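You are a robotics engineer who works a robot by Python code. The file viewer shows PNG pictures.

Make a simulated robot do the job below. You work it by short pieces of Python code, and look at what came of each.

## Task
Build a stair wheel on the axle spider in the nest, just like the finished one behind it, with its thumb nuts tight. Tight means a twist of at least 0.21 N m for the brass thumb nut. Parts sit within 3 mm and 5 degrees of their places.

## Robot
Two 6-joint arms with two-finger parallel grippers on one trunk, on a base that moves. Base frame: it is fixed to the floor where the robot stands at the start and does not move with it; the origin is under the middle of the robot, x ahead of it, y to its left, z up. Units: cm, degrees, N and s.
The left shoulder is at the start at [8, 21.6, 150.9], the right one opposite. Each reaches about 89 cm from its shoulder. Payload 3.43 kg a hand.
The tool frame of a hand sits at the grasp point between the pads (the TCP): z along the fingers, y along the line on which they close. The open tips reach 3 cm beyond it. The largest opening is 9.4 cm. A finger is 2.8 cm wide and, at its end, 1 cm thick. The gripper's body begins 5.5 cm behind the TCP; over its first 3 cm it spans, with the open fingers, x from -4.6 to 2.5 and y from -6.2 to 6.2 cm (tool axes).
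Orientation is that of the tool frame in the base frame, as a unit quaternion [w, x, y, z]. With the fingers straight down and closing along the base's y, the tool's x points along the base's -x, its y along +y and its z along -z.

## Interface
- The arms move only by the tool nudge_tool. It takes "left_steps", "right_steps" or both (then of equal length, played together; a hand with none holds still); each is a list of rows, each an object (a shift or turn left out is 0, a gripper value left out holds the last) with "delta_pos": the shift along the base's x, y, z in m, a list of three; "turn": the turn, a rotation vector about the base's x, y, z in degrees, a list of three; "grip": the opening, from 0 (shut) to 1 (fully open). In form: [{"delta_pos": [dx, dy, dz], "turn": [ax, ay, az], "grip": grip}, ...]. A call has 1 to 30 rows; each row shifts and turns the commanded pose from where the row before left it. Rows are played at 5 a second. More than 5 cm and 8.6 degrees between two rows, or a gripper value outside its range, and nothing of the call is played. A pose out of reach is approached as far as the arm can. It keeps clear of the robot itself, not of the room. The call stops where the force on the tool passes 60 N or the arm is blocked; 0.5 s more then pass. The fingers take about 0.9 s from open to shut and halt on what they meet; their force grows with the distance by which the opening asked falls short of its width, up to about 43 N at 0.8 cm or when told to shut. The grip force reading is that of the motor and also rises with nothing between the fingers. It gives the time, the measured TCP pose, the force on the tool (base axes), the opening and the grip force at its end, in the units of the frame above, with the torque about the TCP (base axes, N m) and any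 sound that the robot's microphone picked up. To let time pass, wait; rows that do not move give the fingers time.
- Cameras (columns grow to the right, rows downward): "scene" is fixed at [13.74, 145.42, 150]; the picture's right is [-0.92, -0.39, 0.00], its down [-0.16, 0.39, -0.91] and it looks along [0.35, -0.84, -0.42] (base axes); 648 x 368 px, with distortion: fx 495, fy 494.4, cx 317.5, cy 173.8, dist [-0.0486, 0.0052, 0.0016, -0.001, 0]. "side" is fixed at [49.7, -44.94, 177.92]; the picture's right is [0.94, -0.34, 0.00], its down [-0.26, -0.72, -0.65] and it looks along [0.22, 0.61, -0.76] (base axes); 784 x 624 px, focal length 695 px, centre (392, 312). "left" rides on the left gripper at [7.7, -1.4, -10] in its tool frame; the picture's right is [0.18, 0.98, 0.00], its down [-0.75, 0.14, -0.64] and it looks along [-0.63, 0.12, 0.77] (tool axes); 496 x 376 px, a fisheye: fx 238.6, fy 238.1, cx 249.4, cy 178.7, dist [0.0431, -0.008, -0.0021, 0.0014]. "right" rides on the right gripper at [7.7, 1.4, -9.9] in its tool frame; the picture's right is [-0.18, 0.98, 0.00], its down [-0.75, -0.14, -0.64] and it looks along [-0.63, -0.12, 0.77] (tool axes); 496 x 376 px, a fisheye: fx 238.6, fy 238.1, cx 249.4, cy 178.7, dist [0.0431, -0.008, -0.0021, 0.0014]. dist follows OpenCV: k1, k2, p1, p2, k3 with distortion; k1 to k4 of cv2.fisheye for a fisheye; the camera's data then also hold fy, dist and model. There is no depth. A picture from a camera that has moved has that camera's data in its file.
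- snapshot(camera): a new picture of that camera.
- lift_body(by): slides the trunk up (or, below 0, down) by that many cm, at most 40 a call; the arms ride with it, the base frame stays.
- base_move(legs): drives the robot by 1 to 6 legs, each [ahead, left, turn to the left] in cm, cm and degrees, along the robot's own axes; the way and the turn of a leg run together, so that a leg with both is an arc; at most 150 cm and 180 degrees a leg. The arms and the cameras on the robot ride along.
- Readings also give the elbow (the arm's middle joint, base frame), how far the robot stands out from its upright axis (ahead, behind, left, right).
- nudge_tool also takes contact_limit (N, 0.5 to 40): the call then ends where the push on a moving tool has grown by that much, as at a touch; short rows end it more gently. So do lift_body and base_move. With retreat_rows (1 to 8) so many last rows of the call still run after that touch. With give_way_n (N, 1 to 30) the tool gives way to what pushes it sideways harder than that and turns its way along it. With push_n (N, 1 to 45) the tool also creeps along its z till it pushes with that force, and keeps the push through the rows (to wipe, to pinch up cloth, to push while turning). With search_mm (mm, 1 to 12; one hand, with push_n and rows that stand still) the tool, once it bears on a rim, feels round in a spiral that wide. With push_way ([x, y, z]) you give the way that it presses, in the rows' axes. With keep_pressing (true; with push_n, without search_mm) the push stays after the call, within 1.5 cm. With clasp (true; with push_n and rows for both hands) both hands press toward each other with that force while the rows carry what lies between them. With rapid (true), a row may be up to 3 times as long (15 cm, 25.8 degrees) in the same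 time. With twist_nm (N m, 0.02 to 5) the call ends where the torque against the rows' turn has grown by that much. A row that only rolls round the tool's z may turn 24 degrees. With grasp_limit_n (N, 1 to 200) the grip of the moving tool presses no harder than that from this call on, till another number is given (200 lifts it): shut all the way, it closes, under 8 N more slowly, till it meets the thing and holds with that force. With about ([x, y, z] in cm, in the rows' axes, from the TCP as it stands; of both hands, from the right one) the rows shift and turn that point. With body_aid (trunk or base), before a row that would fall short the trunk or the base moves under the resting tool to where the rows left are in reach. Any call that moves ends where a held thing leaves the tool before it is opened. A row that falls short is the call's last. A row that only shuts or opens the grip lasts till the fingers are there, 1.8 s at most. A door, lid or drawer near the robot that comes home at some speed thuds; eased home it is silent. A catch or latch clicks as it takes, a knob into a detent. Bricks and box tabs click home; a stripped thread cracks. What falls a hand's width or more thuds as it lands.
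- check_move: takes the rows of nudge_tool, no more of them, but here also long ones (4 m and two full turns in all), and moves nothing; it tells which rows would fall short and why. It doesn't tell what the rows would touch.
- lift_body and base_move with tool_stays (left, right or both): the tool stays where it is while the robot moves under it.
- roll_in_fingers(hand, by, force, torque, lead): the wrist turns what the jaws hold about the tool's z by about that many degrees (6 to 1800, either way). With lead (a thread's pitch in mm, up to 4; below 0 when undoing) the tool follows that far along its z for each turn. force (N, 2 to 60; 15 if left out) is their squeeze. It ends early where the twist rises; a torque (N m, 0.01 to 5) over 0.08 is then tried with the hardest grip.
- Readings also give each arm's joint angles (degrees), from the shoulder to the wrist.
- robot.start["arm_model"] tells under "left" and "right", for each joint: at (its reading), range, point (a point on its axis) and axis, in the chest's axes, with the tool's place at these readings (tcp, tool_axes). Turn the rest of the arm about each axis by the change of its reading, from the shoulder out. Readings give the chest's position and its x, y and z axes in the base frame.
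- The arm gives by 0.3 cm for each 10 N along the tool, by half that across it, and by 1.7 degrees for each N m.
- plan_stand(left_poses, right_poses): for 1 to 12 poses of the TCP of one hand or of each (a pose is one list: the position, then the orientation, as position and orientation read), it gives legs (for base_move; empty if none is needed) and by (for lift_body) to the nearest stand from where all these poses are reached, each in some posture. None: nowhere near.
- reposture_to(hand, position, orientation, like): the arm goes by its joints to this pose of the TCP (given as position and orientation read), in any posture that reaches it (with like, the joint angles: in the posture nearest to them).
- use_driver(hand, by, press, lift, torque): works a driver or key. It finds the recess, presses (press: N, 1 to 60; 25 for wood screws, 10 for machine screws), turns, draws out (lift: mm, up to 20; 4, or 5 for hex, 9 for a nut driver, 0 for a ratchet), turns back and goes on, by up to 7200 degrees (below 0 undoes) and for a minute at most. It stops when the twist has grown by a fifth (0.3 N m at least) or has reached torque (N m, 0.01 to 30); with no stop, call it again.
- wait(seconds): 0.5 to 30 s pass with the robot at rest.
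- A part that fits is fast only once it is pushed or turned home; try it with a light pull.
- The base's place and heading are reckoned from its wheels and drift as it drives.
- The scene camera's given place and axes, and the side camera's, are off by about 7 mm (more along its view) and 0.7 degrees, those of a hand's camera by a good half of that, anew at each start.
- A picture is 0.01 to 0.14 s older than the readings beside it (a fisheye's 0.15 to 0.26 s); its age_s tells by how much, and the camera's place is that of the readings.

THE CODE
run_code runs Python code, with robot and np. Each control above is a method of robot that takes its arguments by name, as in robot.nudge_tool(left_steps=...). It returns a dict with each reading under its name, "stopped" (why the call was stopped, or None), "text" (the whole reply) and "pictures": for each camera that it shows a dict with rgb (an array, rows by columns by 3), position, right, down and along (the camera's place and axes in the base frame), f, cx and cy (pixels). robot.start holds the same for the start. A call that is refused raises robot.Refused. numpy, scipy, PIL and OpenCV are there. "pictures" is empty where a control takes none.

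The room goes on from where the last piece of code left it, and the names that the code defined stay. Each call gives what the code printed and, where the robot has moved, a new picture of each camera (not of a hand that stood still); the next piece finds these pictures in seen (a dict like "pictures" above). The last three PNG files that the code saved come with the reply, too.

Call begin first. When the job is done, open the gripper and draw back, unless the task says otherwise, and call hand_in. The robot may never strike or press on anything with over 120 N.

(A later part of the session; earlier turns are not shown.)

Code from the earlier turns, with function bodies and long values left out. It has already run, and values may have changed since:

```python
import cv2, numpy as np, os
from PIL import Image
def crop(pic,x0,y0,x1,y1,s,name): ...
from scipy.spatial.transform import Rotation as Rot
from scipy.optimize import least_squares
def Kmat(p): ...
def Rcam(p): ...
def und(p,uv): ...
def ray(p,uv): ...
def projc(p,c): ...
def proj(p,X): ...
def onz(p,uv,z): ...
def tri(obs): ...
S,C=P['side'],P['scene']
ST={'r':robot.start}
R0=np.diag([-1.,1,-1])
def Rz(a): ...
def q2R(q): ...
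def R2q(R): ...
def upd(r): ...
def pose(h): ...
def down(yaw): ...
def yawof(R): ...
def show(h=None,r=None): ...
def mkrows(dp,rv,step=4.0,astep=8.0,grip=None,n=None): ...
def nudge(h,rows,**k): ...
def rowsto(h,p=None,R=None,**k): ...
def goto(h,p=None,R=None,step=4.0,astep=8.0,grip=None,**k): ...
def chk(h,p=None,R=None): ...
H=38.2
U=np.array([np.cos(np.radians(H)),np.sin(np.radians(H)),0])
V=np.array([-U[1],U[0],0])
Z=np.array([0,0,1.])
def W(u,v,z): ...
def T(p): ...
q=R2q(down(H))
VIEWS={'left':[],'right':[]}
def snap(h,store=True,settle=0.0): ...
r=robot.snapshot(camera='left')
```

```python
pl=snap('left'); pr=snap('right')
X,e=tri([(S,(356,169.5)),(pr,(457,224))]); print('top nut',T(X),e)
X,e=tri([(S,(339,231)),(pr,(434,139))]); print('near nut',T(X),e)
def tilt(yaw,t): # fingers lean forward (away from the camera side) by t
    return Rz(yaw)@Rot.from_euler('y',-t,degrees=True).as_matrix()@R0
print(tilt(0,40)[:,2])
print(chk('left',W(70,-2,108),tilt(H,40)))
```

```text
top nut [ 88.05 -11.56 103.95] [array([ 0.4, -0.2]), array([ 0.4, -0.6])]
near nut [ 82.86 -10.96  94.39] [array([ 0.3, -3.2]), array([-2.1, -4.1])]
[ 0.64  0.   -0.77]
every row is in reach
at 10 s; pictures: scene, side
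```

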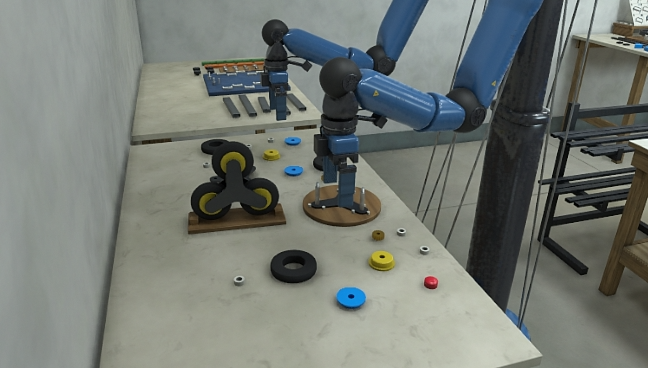

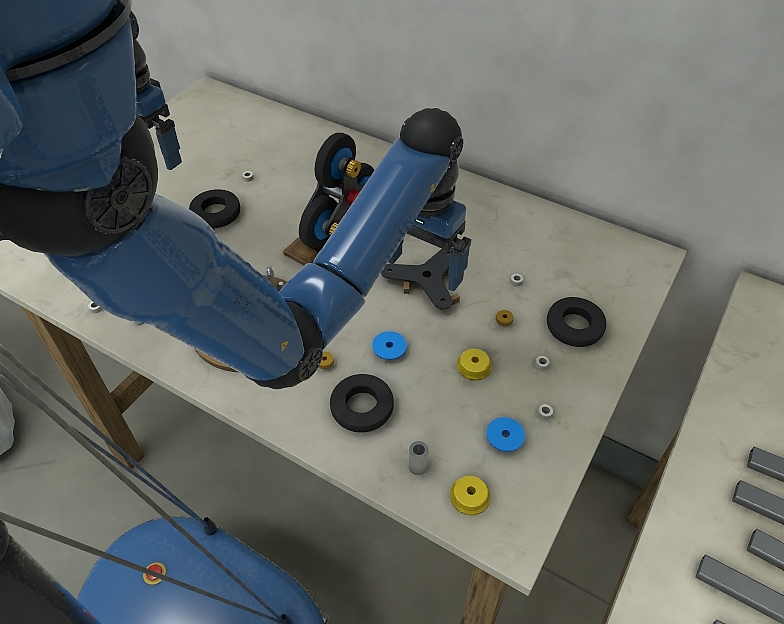

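```python
goto('left',W(70,15,106),tilt(H,20))
goto('left',W(71,-3,106),tilt(H,42)); show('left')
p=snap('left',settle=0.5)
crop(p,130,30,370,260,4,'a.png')
```

```text
left p [ 57.72  41.7  106.25] yaw 37.9 zax [ 0.53  0.41 -0.74] F [0.4, -0.2, 0.9] T [0.01, 0.01, 0.0] gap 9.41 gf 0.0 J [-31.3, -5.4, 0.0, 114.9, -21.4, -73.0, 30.5]
  stopped: None | t 14.3 chest [22.79, 7.51, 150.96]
at 15 s; pictures: scene, left, side, a.png
```

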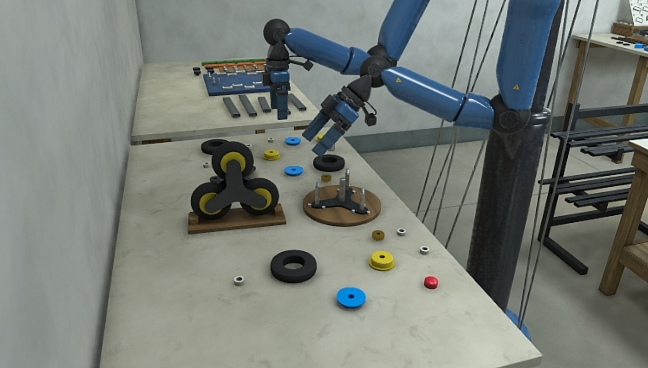

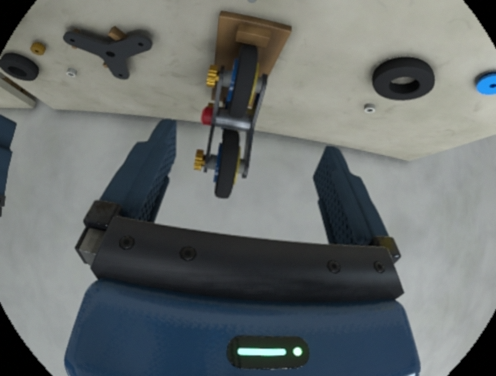

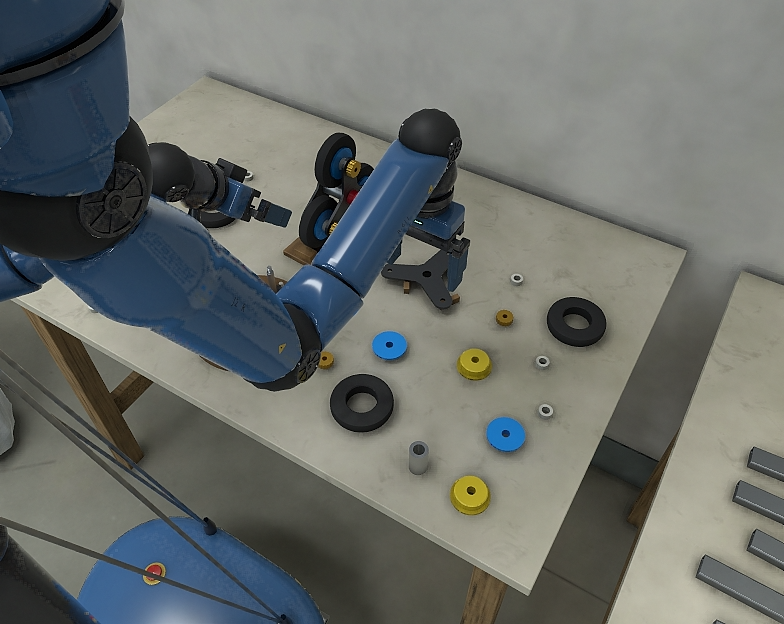

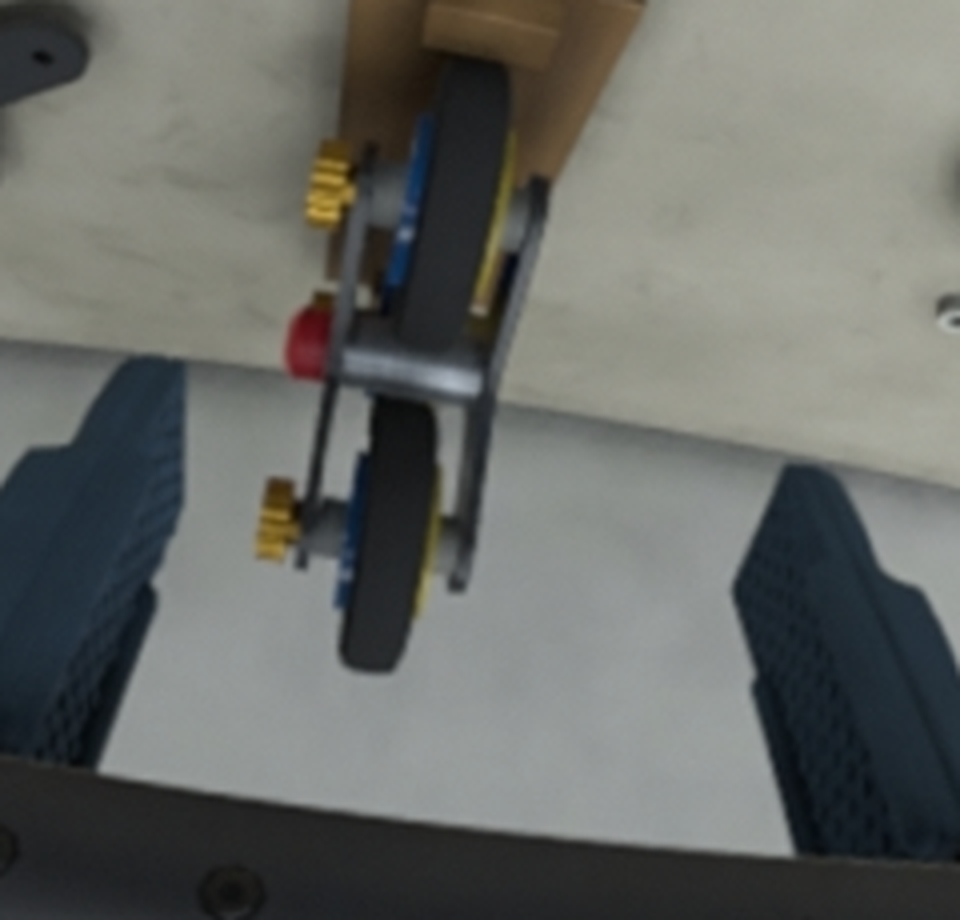

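```python
goto('left',W(74.5,-4.5,104),tilt(H,30)); show('left')
p=snap('left',settle=0.5)
crop(p,150,50,350,260,5,'a.png')
```

```text
left p [ 61.44  42.38 103.97] yaw 38.7 zax [ 0.39  0.31 -0.87] F [-0.1, -0.6, 0.5] T [0.0, 0.0, -0.03] gap 9.41 gf 0.1 J [-28.2, 5.3, 0.0, 103.3, -13.9, -82.1, 27.2]
  stopped: None | t 16.3 chest [22.77, 7.5, 150.89]
at 17 s; pictures: scene, left, side, a.png
```

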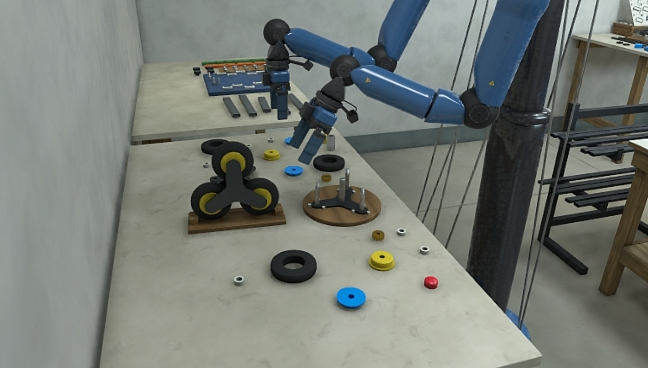

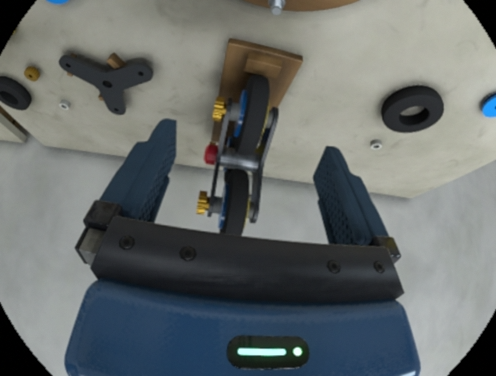

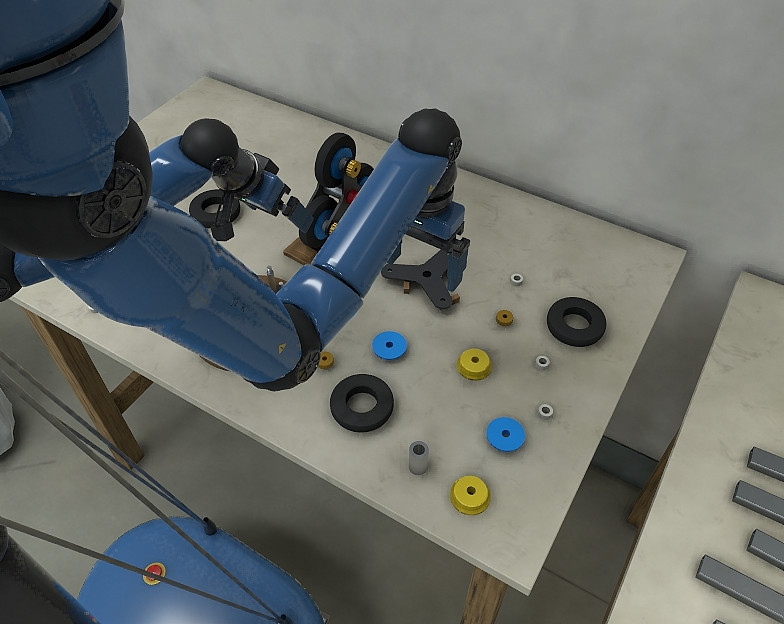

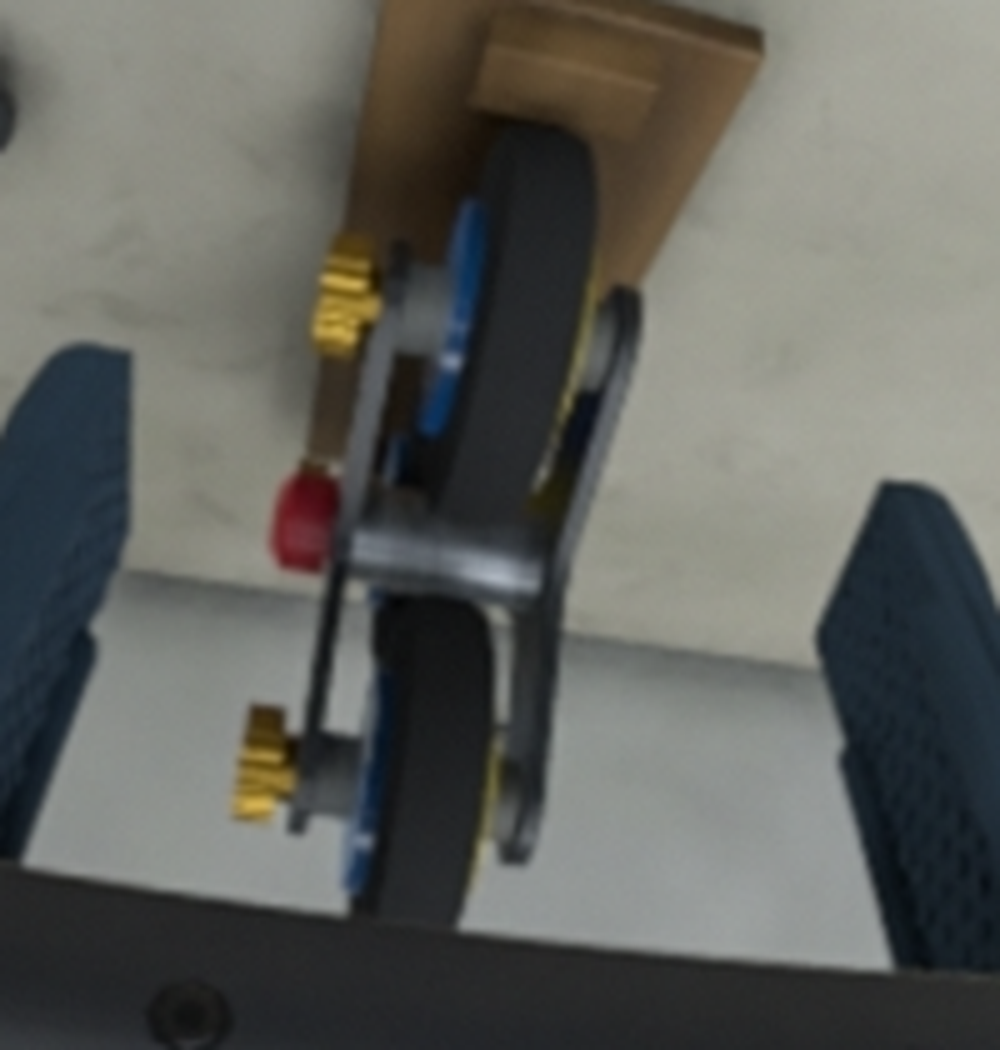

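```python
goto('left',W(66,-4,103),tilt(H,15))
N0=W(63,-5.5,0)
def dirv(yaw): return np.array([np.cos(np.radians(yaw)),np.sin(np.radians(yaw)),0])
CAL={'left':[],'right':[]}
def calviews(h,lst):
    for dy,back,lat,z,t in lst:
        y=H+dy; p=N0-back*dirv(y)+lat*dirv(y+90)+z*Z
        c=chk(h,p,tilt(y,t))
        if 'every row' not in c: print('skip',dy,c[:200]); continue
        r=goto(h,p,tilt(y,t))
        CAL[h].append(snap(h,settle=0.6))
calviews('left',[(0,3,0,101,0),(0,-1,2,100,0),(-40,3,0,101,0),(-80,3,0,101,0),(-110,1,0,100.5,0),(-60,5,0,102,15),(0,6,-2,102,15),(40,3,0,101,0),(80,3,0,101,0),(60,-1,0,100,0)])
def sheet(pics,name,cols=3,s=1.0,box=None):
    ims=[Image.fromarray(p['rgb'] if isinstance(p,dict) else p) for p in pics]
    if box: ims=[i.crop(box) for i in ims]
    ims=[i.resize((int(i.width*s),int(i.height*s)),Image.LANCZOS) for i in ims]
    w=max(i.width for i in ims);h=max(i.height for i in ims); rows=(len(ims)+cols-1)//cols
    o=Image.new('RGB',(w*min(cols,len(ims)),h*rows))
    for i,im in enumerate(ims): o.paste(im,((i%cols)*w,(i//cols)*h))
    o.save(name)
sheet(CAL['left'],'a.png',4,1,(80,0,420,260)); show('left')
```

```text
left p [ 52.78  35.66 100.13] yaw 98.0 zax [ 0. -0. -1.] F [0.2, 0.4, 0.4] T [-0.01, -0.02, 0.01] gap 9.41 gf 0.0 J [-28.4, 3.7, 0.0, 103.1, 0.1, -106.7, 88.2]
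  stopped: None | t 38.0 chest [22.69, 7.53, 150.89]
at 38 s; pictures: scene, left, side, a.png
```

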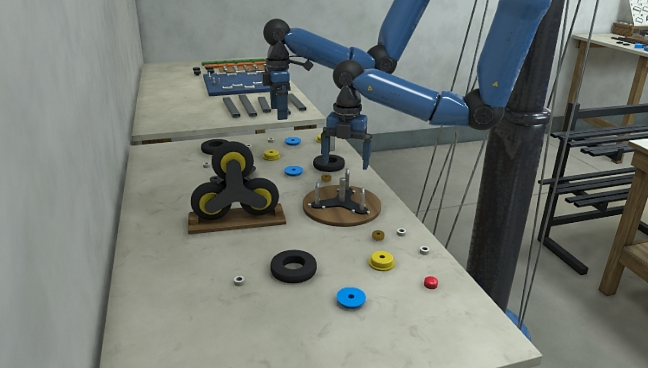

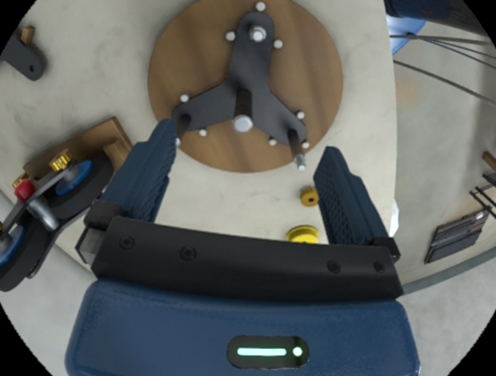

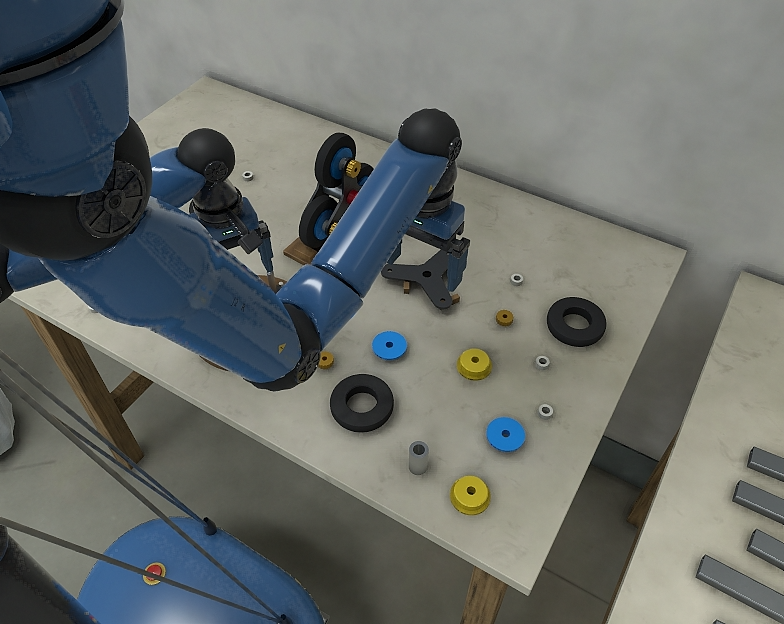

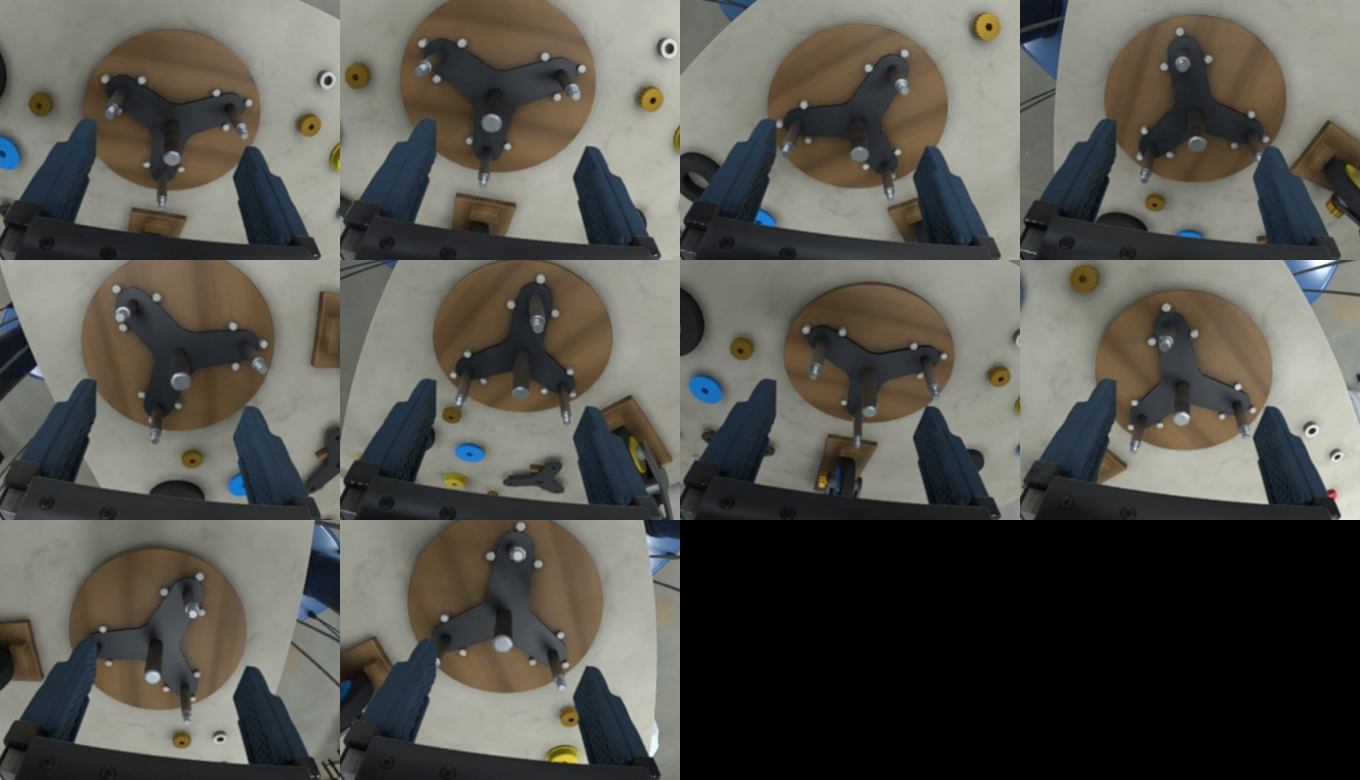

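```python
goto('left',W(62,5,102),down(H+20))
goto('left',W(64,24,103),down(H)); snap('left',settle=0.5)
goto('right',W(62,-28,103),down(H)); snap('right',settle=0.5)
calviews('right',[(0,3,0,101,0),(0,-1,-2,100,0),(-40,3,0,101,0),(-80,3,0,101,0),(-60,-1,0,100,0),(0,6,2,102,15),(40,3,0,101,0),(60,5,0,102,15),(80,3,0,101,0),(110,1,0,100.5,0)])
sheet(CAL['right'],'a.png',4,1,(80,0,420,260)); show()
```

```text
left p [ 35.31  58.28 103.12] yaw 38.3 zax [ 0.  0. -1.] F [0.3, 0.4, -0.5] T [0.0, 0.01, 0.0] gap 9.41 gf 0.1 J [17.6, 0.9, 0.0, 112.2, 0.1, -112.9, -17.5]
right p [ 53.89  34.08 100.46] yaw 148.3 zax [ 0. -0. -1.] F [0.7, -0.3, 0.9] T [0.0, 0.02, 0.03] gap 9.44 gf 0.0 J [-35.3, 8.3, 0.0, 98.2, -0.1, -106.6, -74.9]
  stopped: None | t 63.7 chest [22.77, 7.54, 150.85]
at 64 s; pictures: scene, right, left, side, a.png
```

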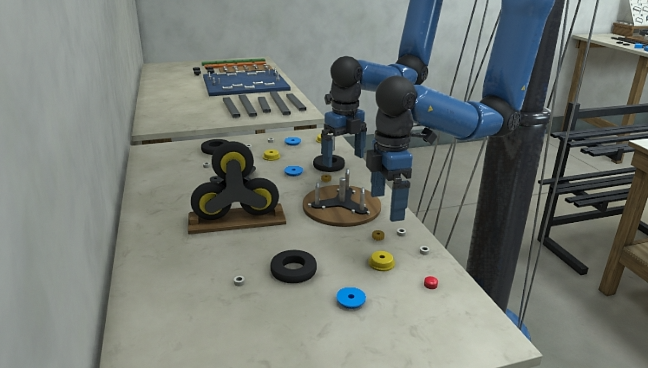

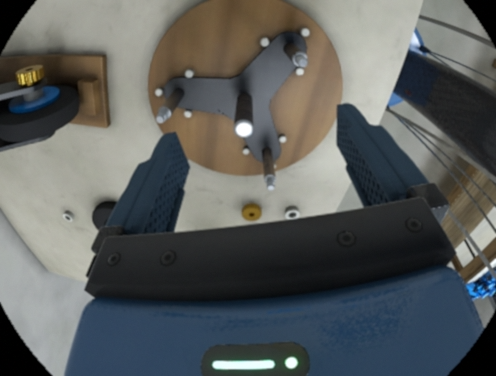

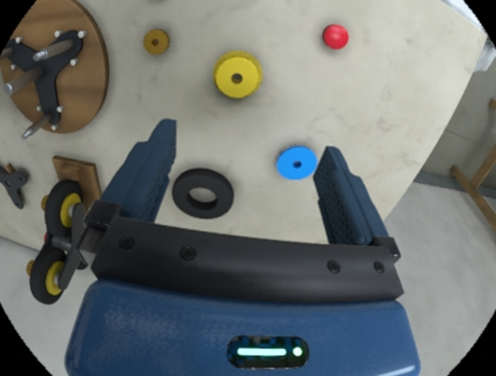

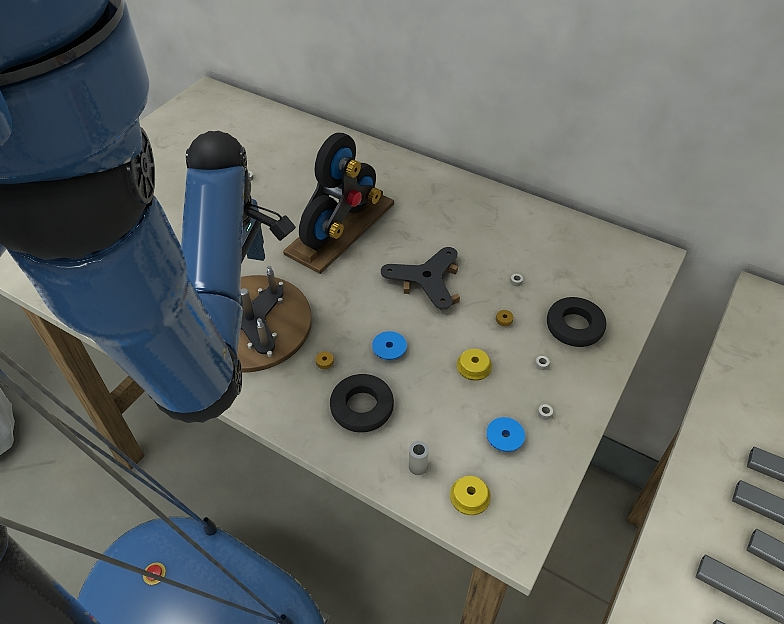

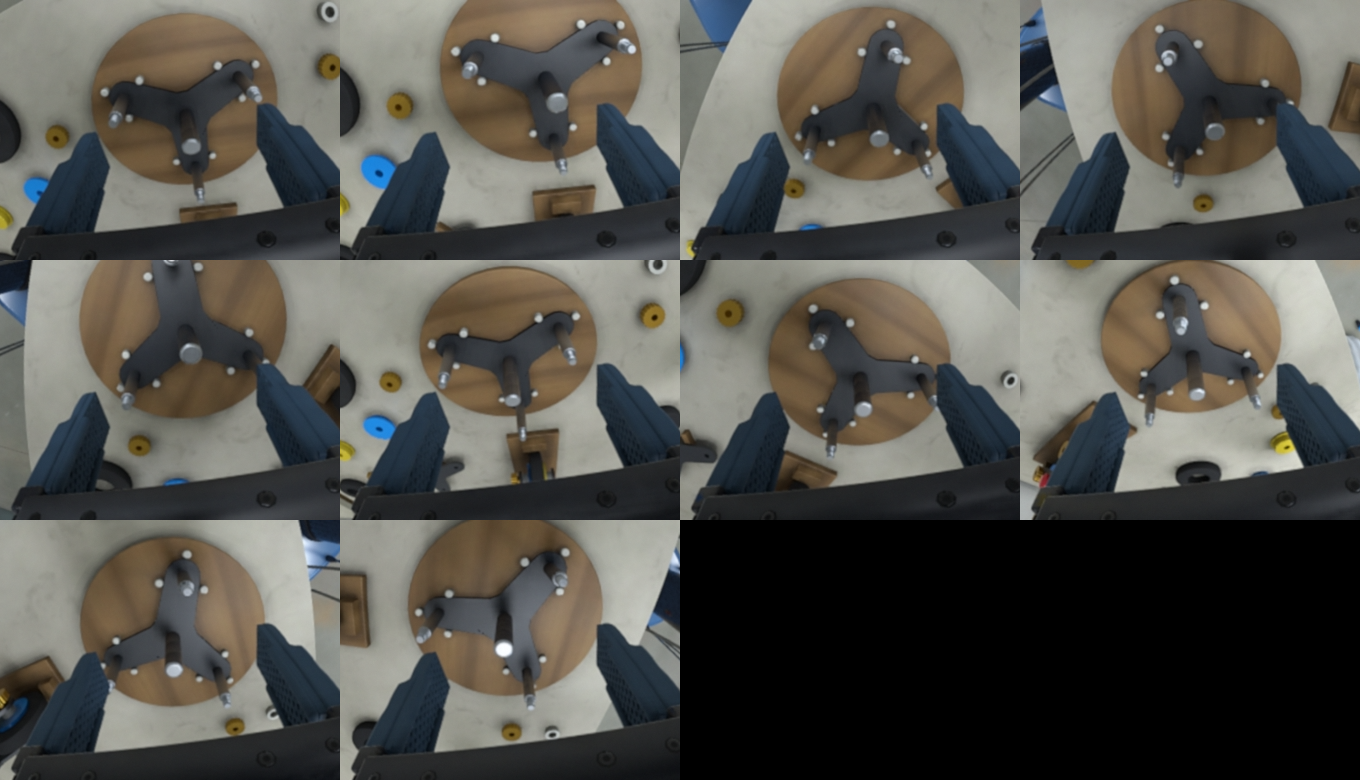

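```python
HE={}
for h in ('left','right'):
    ts=np.array([p['tR'].T@(p['position']-p['tp']) for p in VIEWS[h]])
    rs=Rot.from_matrix([p['tR'].T@Rcam(p).T for p in VIEWS[h]])
    HE[h]=(ts.mean(0),rs.mean().as_matrix()); print(h,ts.mean(0),ts.std(0),np.degrees((rs*rs.mean().inv()).magnitude()).mean())
CORR={'left':np.zeros(6),'right':np.zeros(6)}
def cc(p,c=None):
    c=CORR[p['hand']] if c is None else c
    R=Rcam(p).T; q=dict(p); q['position']=p['position']+R@c[:3]
    R2=R@Rot.from_rotvec(c[3:],degrees=True).as_matrix()
    q['right'],q['down'],q['along']=R2.T; return q
a,b=CAL['left'][0],CAL['left'][9]
X,e=tri([(a,(252,158)),(b,(243,123))]); print(T(X),e); post0=X
X,e=tri([(a,(185,79)),(b,(261,6))]); print(T(X),e); pin0=X
print(T(onz(a,np.array([(105,79),(142,80),(216,93),(249,102),(221,120),(146,165),(181,170)])+[80,0],X[2])))
print(T(onz(b,np.array([(181,6),(151,36),(198,44),(105,98),(123,133),(220,115),(226,140),(192,142)])+[80,0],X[2])))
crop(CAL['left'][1],140,20,360,200,5,'a.png')
crop(CAL['right'][5],160,30,340,200,6,'b.png')
```

```text
left [ 7.71 -1.48 -9.92] [0.1  0.05 0.06] 0.13654511853499404
right [ 7.66  1.42 -9.9 ] [0.07 0.12 0.08] 0.134708704499788
[64.03 -4.7  94.04] [array([0.5, 0.6]), array([ 0.2, -0.9])]
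[ 59.88 -12.08  87.92] [array([0.9, 0.6]), array([ 0.2, -1.2])]
[[ 59.82 -12.17  87.92]
 [ 59.44  -8.5   87.92]
 [ 59.41  -1.01  87.92]
 [ 59.55   2.72  87.92]
 [ 62.26   0.38  87.92]
 [ 69.72  -6.77  87.92]
 [ 69.73  -2.45  87.92]]
[[ 59.93 -11.98  87.92]
 [ 63.24 -10.35  87.92]
 [ 59.61  -8.31  87.92]
 [ 69.65  -6.48  87.92]
 [ 69.68  -2.22  87.92]
 [ 59.51  -0.84  87.92]
 [ 59.55   2.27  87.92]
 [ 63.14   1.33  87.92]]
at 64 s; pictures: a.png, b.png
```

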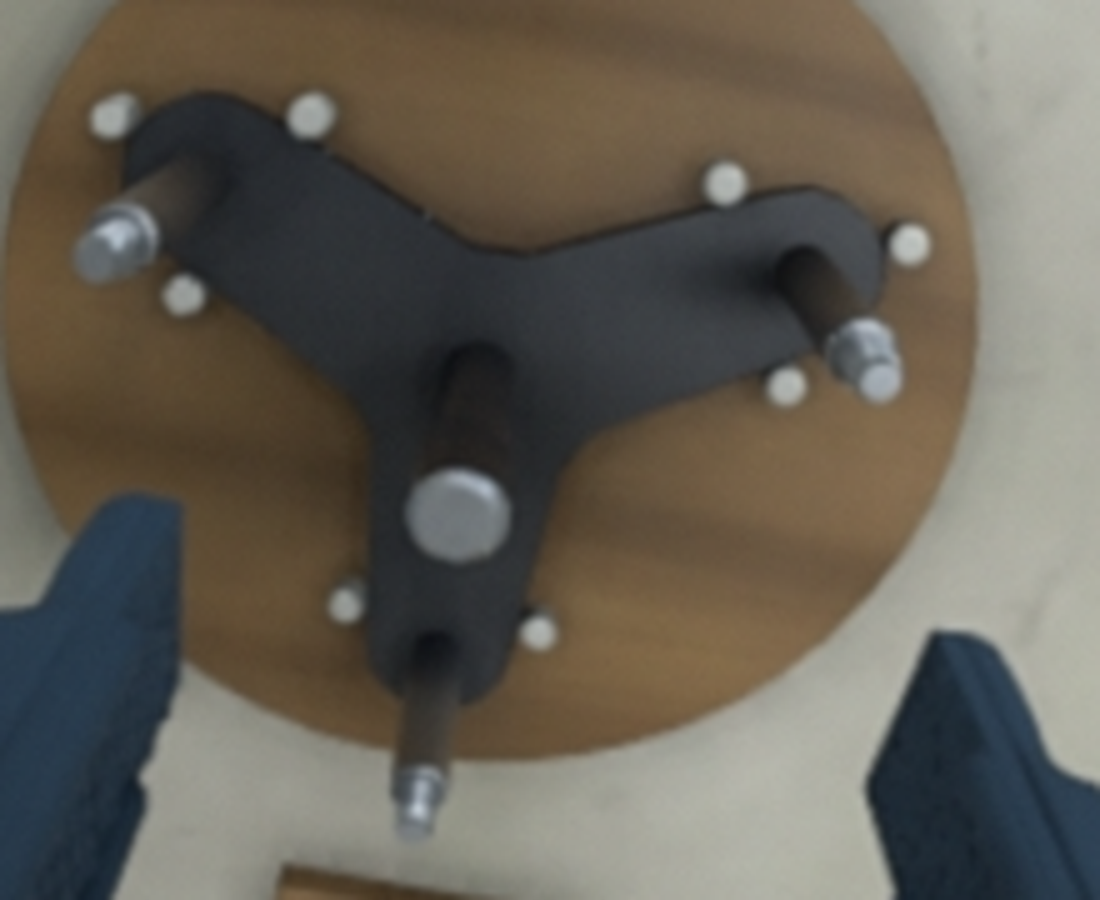

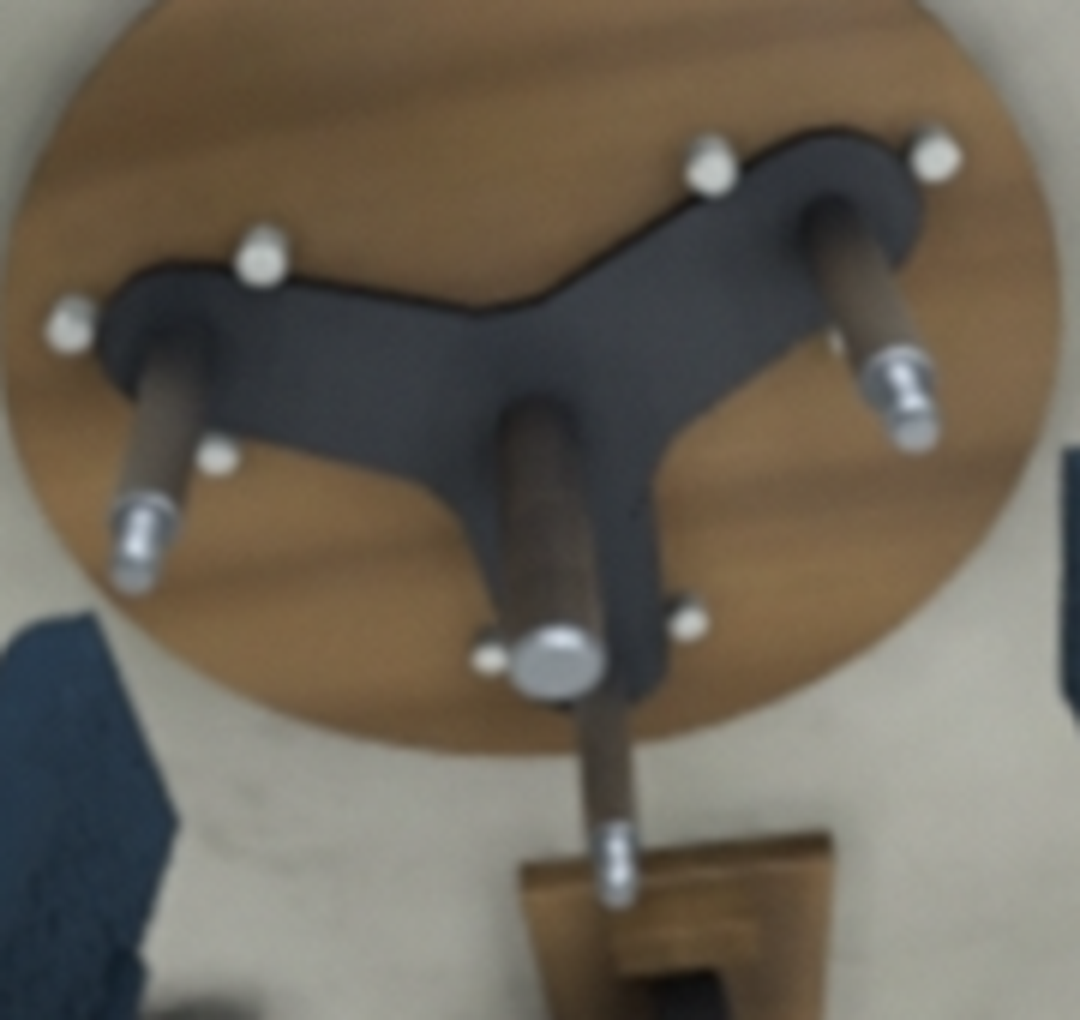

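```python
from scipy import ndimage as ndi
def pins(m):
    cx,cy,ph,re,sa,sl,z=m[:7]; out=[]
    for k in range(3):
        a=H+ph+120*k; d=dirv(a); n=dirv(a+90); c=np.array([cx,cy,z])
        out+=[c+re*d,c+sa*d+sl*n,c+sa*d-sl*n]
    out.append(np.array([cx,cy,m[7]]))
    return np.array(out)
m=np.array([post0[0],post0[1],0.5,8.45,5.7,2.15,87.92,94.04])
def blob(p,uv,rad,win):
    g=p['rgb'].astype(float).min(2); x,y=uv
    if not(win+3<x<490-win and 3<y<240): return None
    s=4; big=cv2.getRectSubPix(g.astype(np.float32),(2*win+1,2*win+1),(float(x),float(y)))
    big=cv2.resize(big,None,fx=s,fy=s,interpolation=cv2.INTER_CUBIC)
    n=big.shape[0]; yy,xx=(np.mgrid[:n,:n]+0.5)/s-0.5-win
    sm=ndi.gaussian_filter(big,rad*s*0.45); sm[np.hypot(xx,yy)>win-rad-0.5]=0
    i=np.unravel_index(sm.argmax(),sm.shape); pk=sm[i]
    if pk<110: return None
    lab,_=ndi.label(big>(0.78*pk if rad<6 else 0.62*np.median(big[np.hypot(xx-xx[i],yy-yy[i])<rad*0.6]))); 
    if lab[i]==0: return None
    M=lab==lab[i]; A=M.sum()/s/s
    if not(0.35*np.pi*rad**2<A<1.5*np.pi*rad**2): return None
    return np.array([x+xx[M].mean(),y+yy[M].mean()])
def detect(m,win):
    obs=[]; X=pins(m)
    for h in CAL:
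        for vi,p in enumerate(CAL[h]):
            q=cc(p); uv=proj(q,X)
            for j in range(10):
                dist=np.linalg.norm(X[j]-q['position']); rad=(0.4 if j<9 else 0.7)*238/dist
                if j==9: rad=max(rad,6.01)
                b=blob(p,uv[j],rad,int(rad+win))
                if b is not None: obs.append((h,vi,j,b))
    return obs
def ba(obs,m,free=False):
    keys=[(h,i) for h in CAL for i in range(len(CAL[h]))]
    def res(x,raw=False):
        mm=x[:8]; c={'left':x[8:14],'right':x[14:20]}; X=pins(mm); r=[]; cams={}
        for n,k in enumerate(keys):
            d=x[20+6*n:26+6*n] if free else 0
            cams[k]=cc(CAL[k[0]][k[1]],c[k[0]]+d)
        for h,vi,j,b in obs: r.append(proj(cams[(h,vi)],X[j])[0]-b)
        if raw: return np.array(r)
        pr=[x[8:11]/0.5,x[11:14]/0.6,x[14:17]/0.5,x[17:20]/0.6]
        if free: pr.append((x[20:].reshape(-1,6)/[.06,.06,.06,.1,.1,.1]).ravel())
        return np.r_[np.ravel(r)/0.35,np.concatenate(pr)]
    x0=np.r_[m,CORR['left'],CORR['right'],np.zeros(6*len(keys) if free else 0)]
    s=least_squares(res,x0,loss='soft_l1',f_scale=2.0)
    return s,res(s.x,True)
for it,win in enumerate((9,6,5)):
    obs=detect(m,win); s,r=ba(obs,m); m=s.x[:8]; CORR['left']=s.x[8:14];CORR['right']=s.x[14:20]
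    print(len(obs),'med',np.median(np.linalg.norm(r,axis=1)),T(np.r_[m[:2],0]),m[2:],CORR)
obs=[o for o,e in zip(obs,r) if np.linalg.norm(e)<2.5]
s,r=ba(obs,m,True); m=s.x[:8]; CORR['left']=s.x[8:14];CORR['right']=s.x[14:20]
print(len(obs),'med',np.median(np.linalg.norm(r,axis=1)),T(np.r_[m[:2],0]),m[2:],CORR)
print(s.x[20:].reshape(-1,6))
cov=np.linalg.inv(s.jac.T@s.jac); print(np.sqrt(np.diag(cov))[:20])
```

```text
148 med 0.6648152739561359 [64.12 -4.66  0.  ] [ 0.57  8.97  5.8   2.22 86.65 92.89] {'left': array([ 0.01, -0.63, -0.1 , -0.2 , -0.11,  0.3 ]), 'right': array([-0.43,  0.07,  0.99, -0.02, -0.22,  0.44])}
172 med 0.6620721457679244 [64.11 -4.66  0.  ] [ 0.8   8.94  5.78  2.21 86.55 92.78] {'left': array([ 0.03, -0.71,  0.05, -0.16, -0.09,  0.09]), 'right': array([-0.46,  0.04,  1.19,  0.15, -0.12,  0.28])}
172 med 0.6663176049994195 [64.11 -4.66  0.  ] [ 0.8   8.94  5.78  2.21 86.55 92.78] {'left': array([ 0.03, -0.71,  0.04, -0.16, -0.09,  0.09]), 'right': array([-0.45,  0.04,  1.19,  0.15, -0.13,  0.28])}
171 med 0.1540613704029059 [64.1  -4.65  0.  ] [ 0.98  8.95  5.79  2.22 86.72 92.96] {'left': array([ 0.02, -0.5 , -0.1 ,  0.01, -0.01, -0.19]), 'right': array([-0.49,  0.14,  0.97,  0.05,  0.  ,  0.2 ])}
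[[ 0.03  0.02  0.06 -0.03  0.02 -0.02]
 [ 0.05 -0.03 -0.01  0.02  0.04  0.  ]
 [ 0.04  0.    0.01  0.01  0.02  0.03]
 [-0.07  0.01  0.01 -0.02 -0.07 -0.04]
 [ 0.    0.   -0.02  0.   -0.03  0.06]
 [ 0.05  0.07  0.02 -0.09  0.07  0.  ]
 [ 0.02  0.02 -0.04 -0.    0.06  0.01]
 [-0.04 -0.04 -0.03  0.06 -0.01 -0.08]
 [-0.15 -0.02  0.02  0.02 -0.15 -0.01]
 [ 0.02 -0.03 -0.01  0.03  0.02  0.04]
 [ 0.05  0.   -0.03  0.02  0.07 -0.03]
 [-0.06  0.04 -0.01 -0.04 -0.08 -0.01]
 [-0.   -0.01  0.01  0.01 -0.02  0.04]
 [-0.04 -0.04  0.1   0.04 -0.07  0.02]
 [-0.02 -0.05  0.01  0.05 -0.01  0.01]
 [ 0.04  0.03  0.   -0.02  0.01 -0.05]
 [ 0.01 -0.05  0.    0.06  0.08 -0.01]
 [-0.03  0.03 -0.04 -0.03 -0.04  0.01]
 [ 0.01  0.04 -0.02 -0.05 -0.02  0.03]
 [ 0.04  0.01 -0.   -0.04  0.08 -0.  ]]
[0.02 0.02 0.3  0.07 0.05 0.02 0.16 0.16 0.07 0.13 0.21 0.12 0.21 0.23 0.07 0.13 0.21 0.12 0.21 0.23]
at 64 s; pictures: none, as the robot has not moved
```

```python
from PIL import ImageDraw
def over(p,box,s,lines=(),points=(),name=None,cam=None):
    q=cam or (cc(p) if 'hand' in p else p); x0,y0,x1,y1=[int(v) for v in box]
    im=Image.fromarray(p['rgb']).crop((x0,y0,x1,y1)).resize((int((x1-x0)*s),int((y1-y0)*s)),Image.BICUBIC); d=ImageDraw.Draw(im)
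    f=lambda X:[tuple(v) for v in (proj(q,X)+0.5-[x0,y0])*s]
    for X,c in lines: d.line(f(X),fill=c,width=1)
    for X,c in points:
        for (x,y) in f(X): d.ellipse((x-2,y-2,x+2,y+2),outline=c)
    if name: im.save(name)
    return np.array(im)
def toolof(p):
    t,Rhe=HE[p['hand']]; R=Rcam(p).T@Rhe.T; return p['position']-R@t,R
HE['left']=(np.array([7.69,-1.45,-9.92]),HE['left'][1]); HE['right']=(np.array([7.67,1.43,-9.91]),HE['right'][1])
ims=[]
for h in ('left','right'):
    p=CAL[h][0]; tp,R=toolof(p); g=p['gap']/2; L=[]
    for sg in (1,-1):
        L.append((tp+np.array([[1.4,sg*g,0],[1.4,sg*g,3],[-1.4,sg*g,3],[-1.4,sg*g,0],[1.4,sg*g,0]])@R.T,'red'))
    ims.append(over(p,(130,80,390,220),5,L))
sheet(ims,'a.png',1)
goto('right',W(62,-18,101),down(H+40),grip=0.0)
goto('right',W(51,-20,92),down(H),grip=0.0); show('right')
```

```text
right p [52.61 15.72 92.1 ] yaw 38.3 zax [ 0.01 -0.   -1.  ] F [0.3, -0.9, -0.2] T [0.0, -0.01, -0.01] gap 0.0 gf 29.3 J [-25.2, -20.4, 0.0, 111.7, -0.3, -91.2, 25.1]
  stopped: None | t 68.1 chest [22.76, 7.51, 150.85]
at 68 s; pictures: scene, right, side, a.png
```

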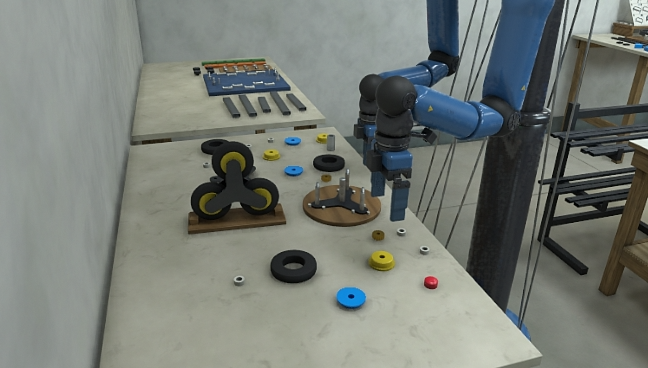

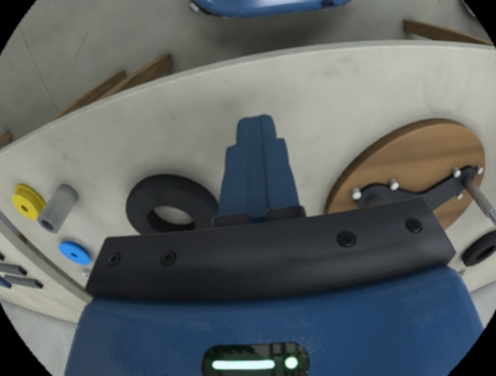

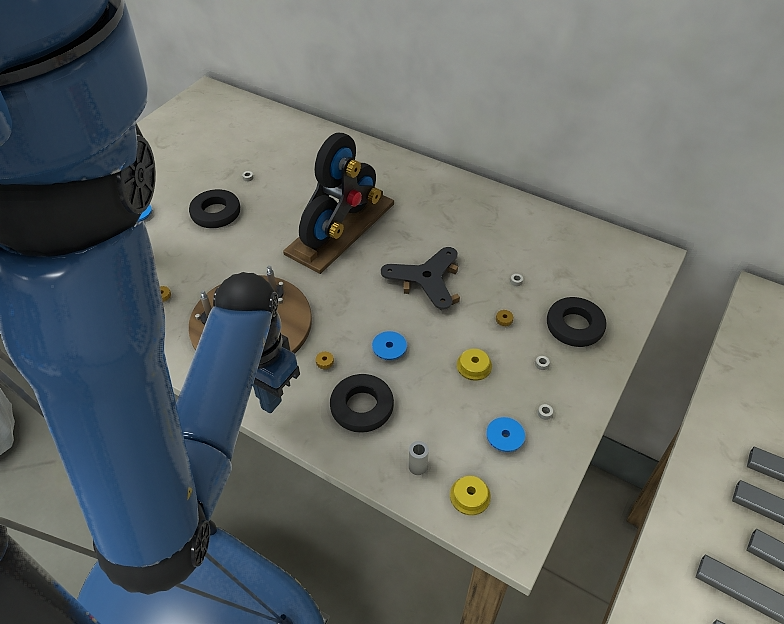

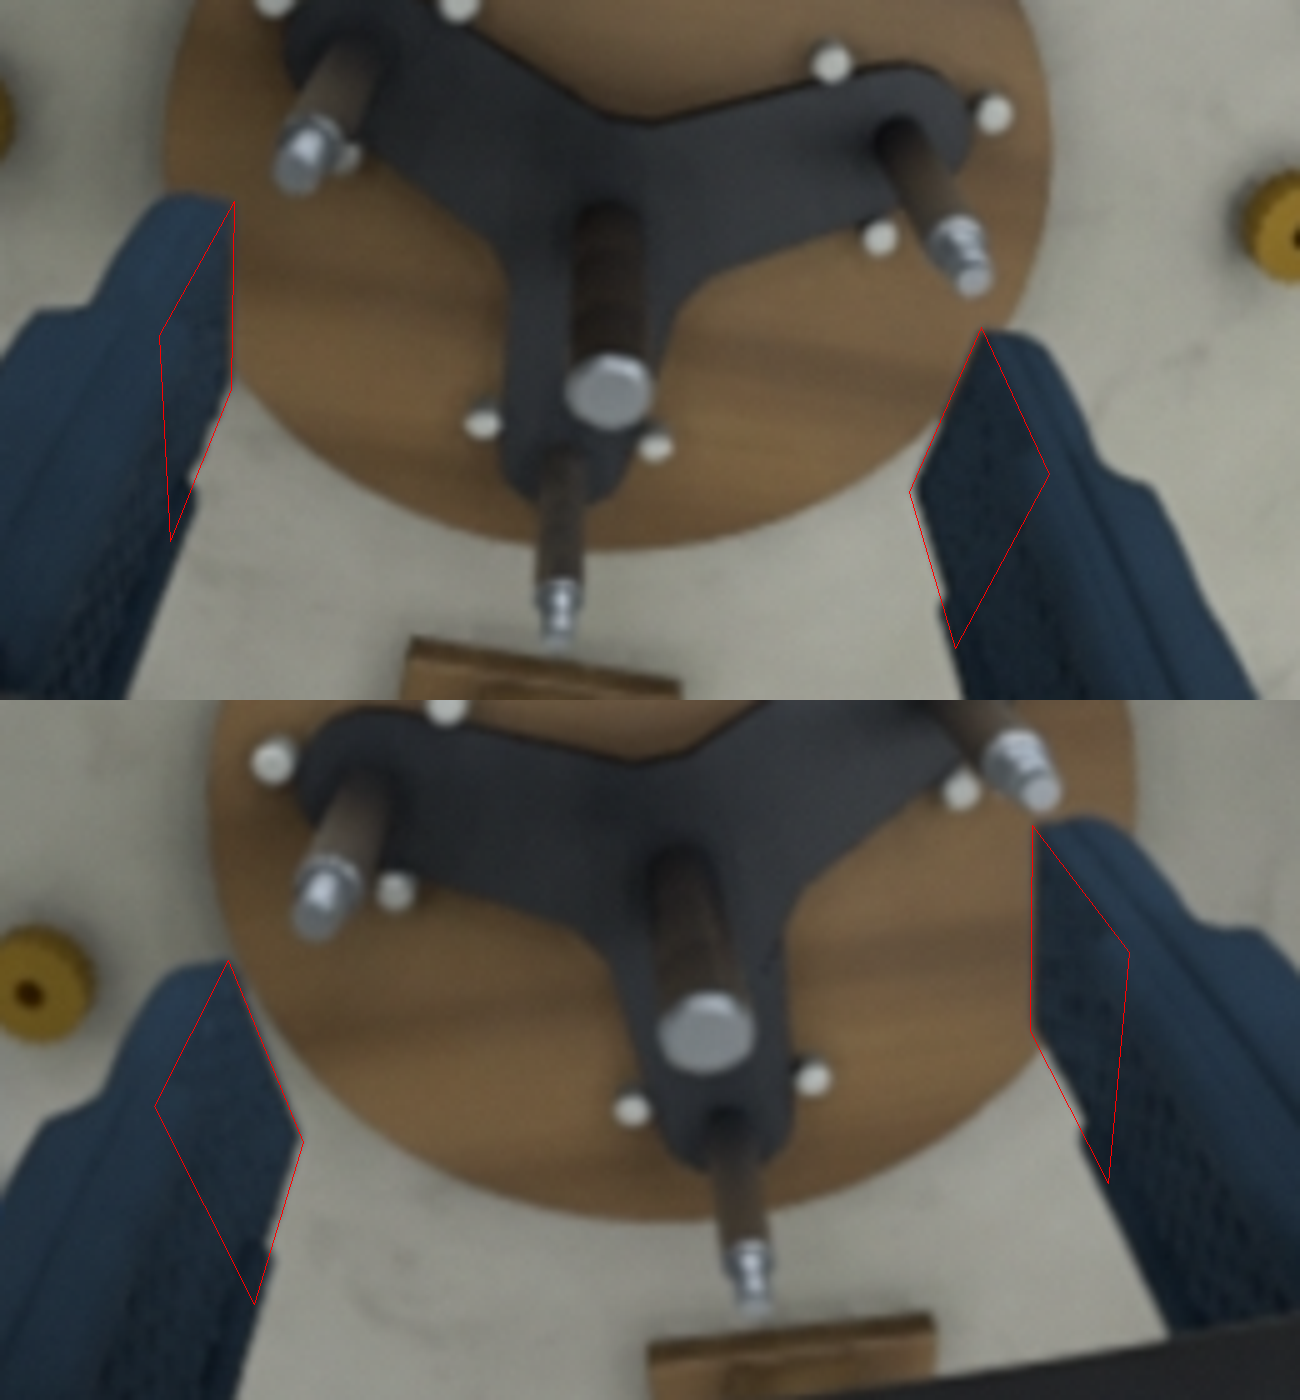

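```python
def rel(h,d,step=4.0,rv=(0,0,0),grip=None,n=None,**k):
    r=nudge(h,mkrows(np.array(d,float),np.array(rv,float),step=step,grip=grip,n=n),**k); return r
def tail(r,n=6):
    ls=[l for l in r['text'].split('\n') if not l.startswith(('left_','right_','clock','trunk','robot x','stands','chest'))]
    print('   '+' | '.join(ls))
r=rel('right',[0,0,-2.5]); 
r=rel('right',[0,0,-3],step=0.12,contact_limit=3); tail(r); show('right')
r=upd(robot.wait(seconds=0.6)); show('right')
p=snap('right'); print(toolof(p)[0])
r=rel('right',[0,0,3]); show('right')
```

```text
right joints allow a turn about the tool's z of: [140.0, -190.0] | stopped in row 15 (right hand): the force on the tool changed by as much as was asked; the commanded pose now lies on the row's line, as far along as the tool got
right p [52.53 15.77 88.08] yaw 38.3 zax [ 0. -0. -1.] F [0.2, -1.4, 0.6] T [-0.03, 0.02, 0.0] gap 0.0 gf 28.9 J [-25.6, -19.2, 0.0, 103.4, -0.3, -84.2, 25.4]
  stopped: stopped in row 15 (right hand): the force on the tool changed by as much as was asked; the commanded pose now lies on the row's line, as far along as the tool got | t 72.5 chest [22.77, 7.52, 150.85]
right p [52.54 15.75 88.  ] yaw 38.3 zax [ 0. -0. -1.] F [-0.8, -0.4, 1.2] T [0.0, 0.05, 0.03] gap 0.0 gf 29.3 J [-25.4, -19.1, 0.0, 103.3, -0.2, -84.3, 25.2]
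  stopped: None | t 73.0 chest [22.75, 7.52, 150.85]
[52.54 15.8  88.01]
right p [52.42 15.85 91.03] yaw 38.3 zax [ 0. -0. -1.] F [-0.3, -0.4, -0.5] T [0.01, -0.01, 0.03] gap 0.0 gf 29.2 J [-25.7, -20.1, 0.0, 109.4, -0.3, -89.4, 25.6]
  stopped: None | t 74.2 chest [22.76, 7.52, 150.85]
at 74 s; pictures: scene, right, side
```

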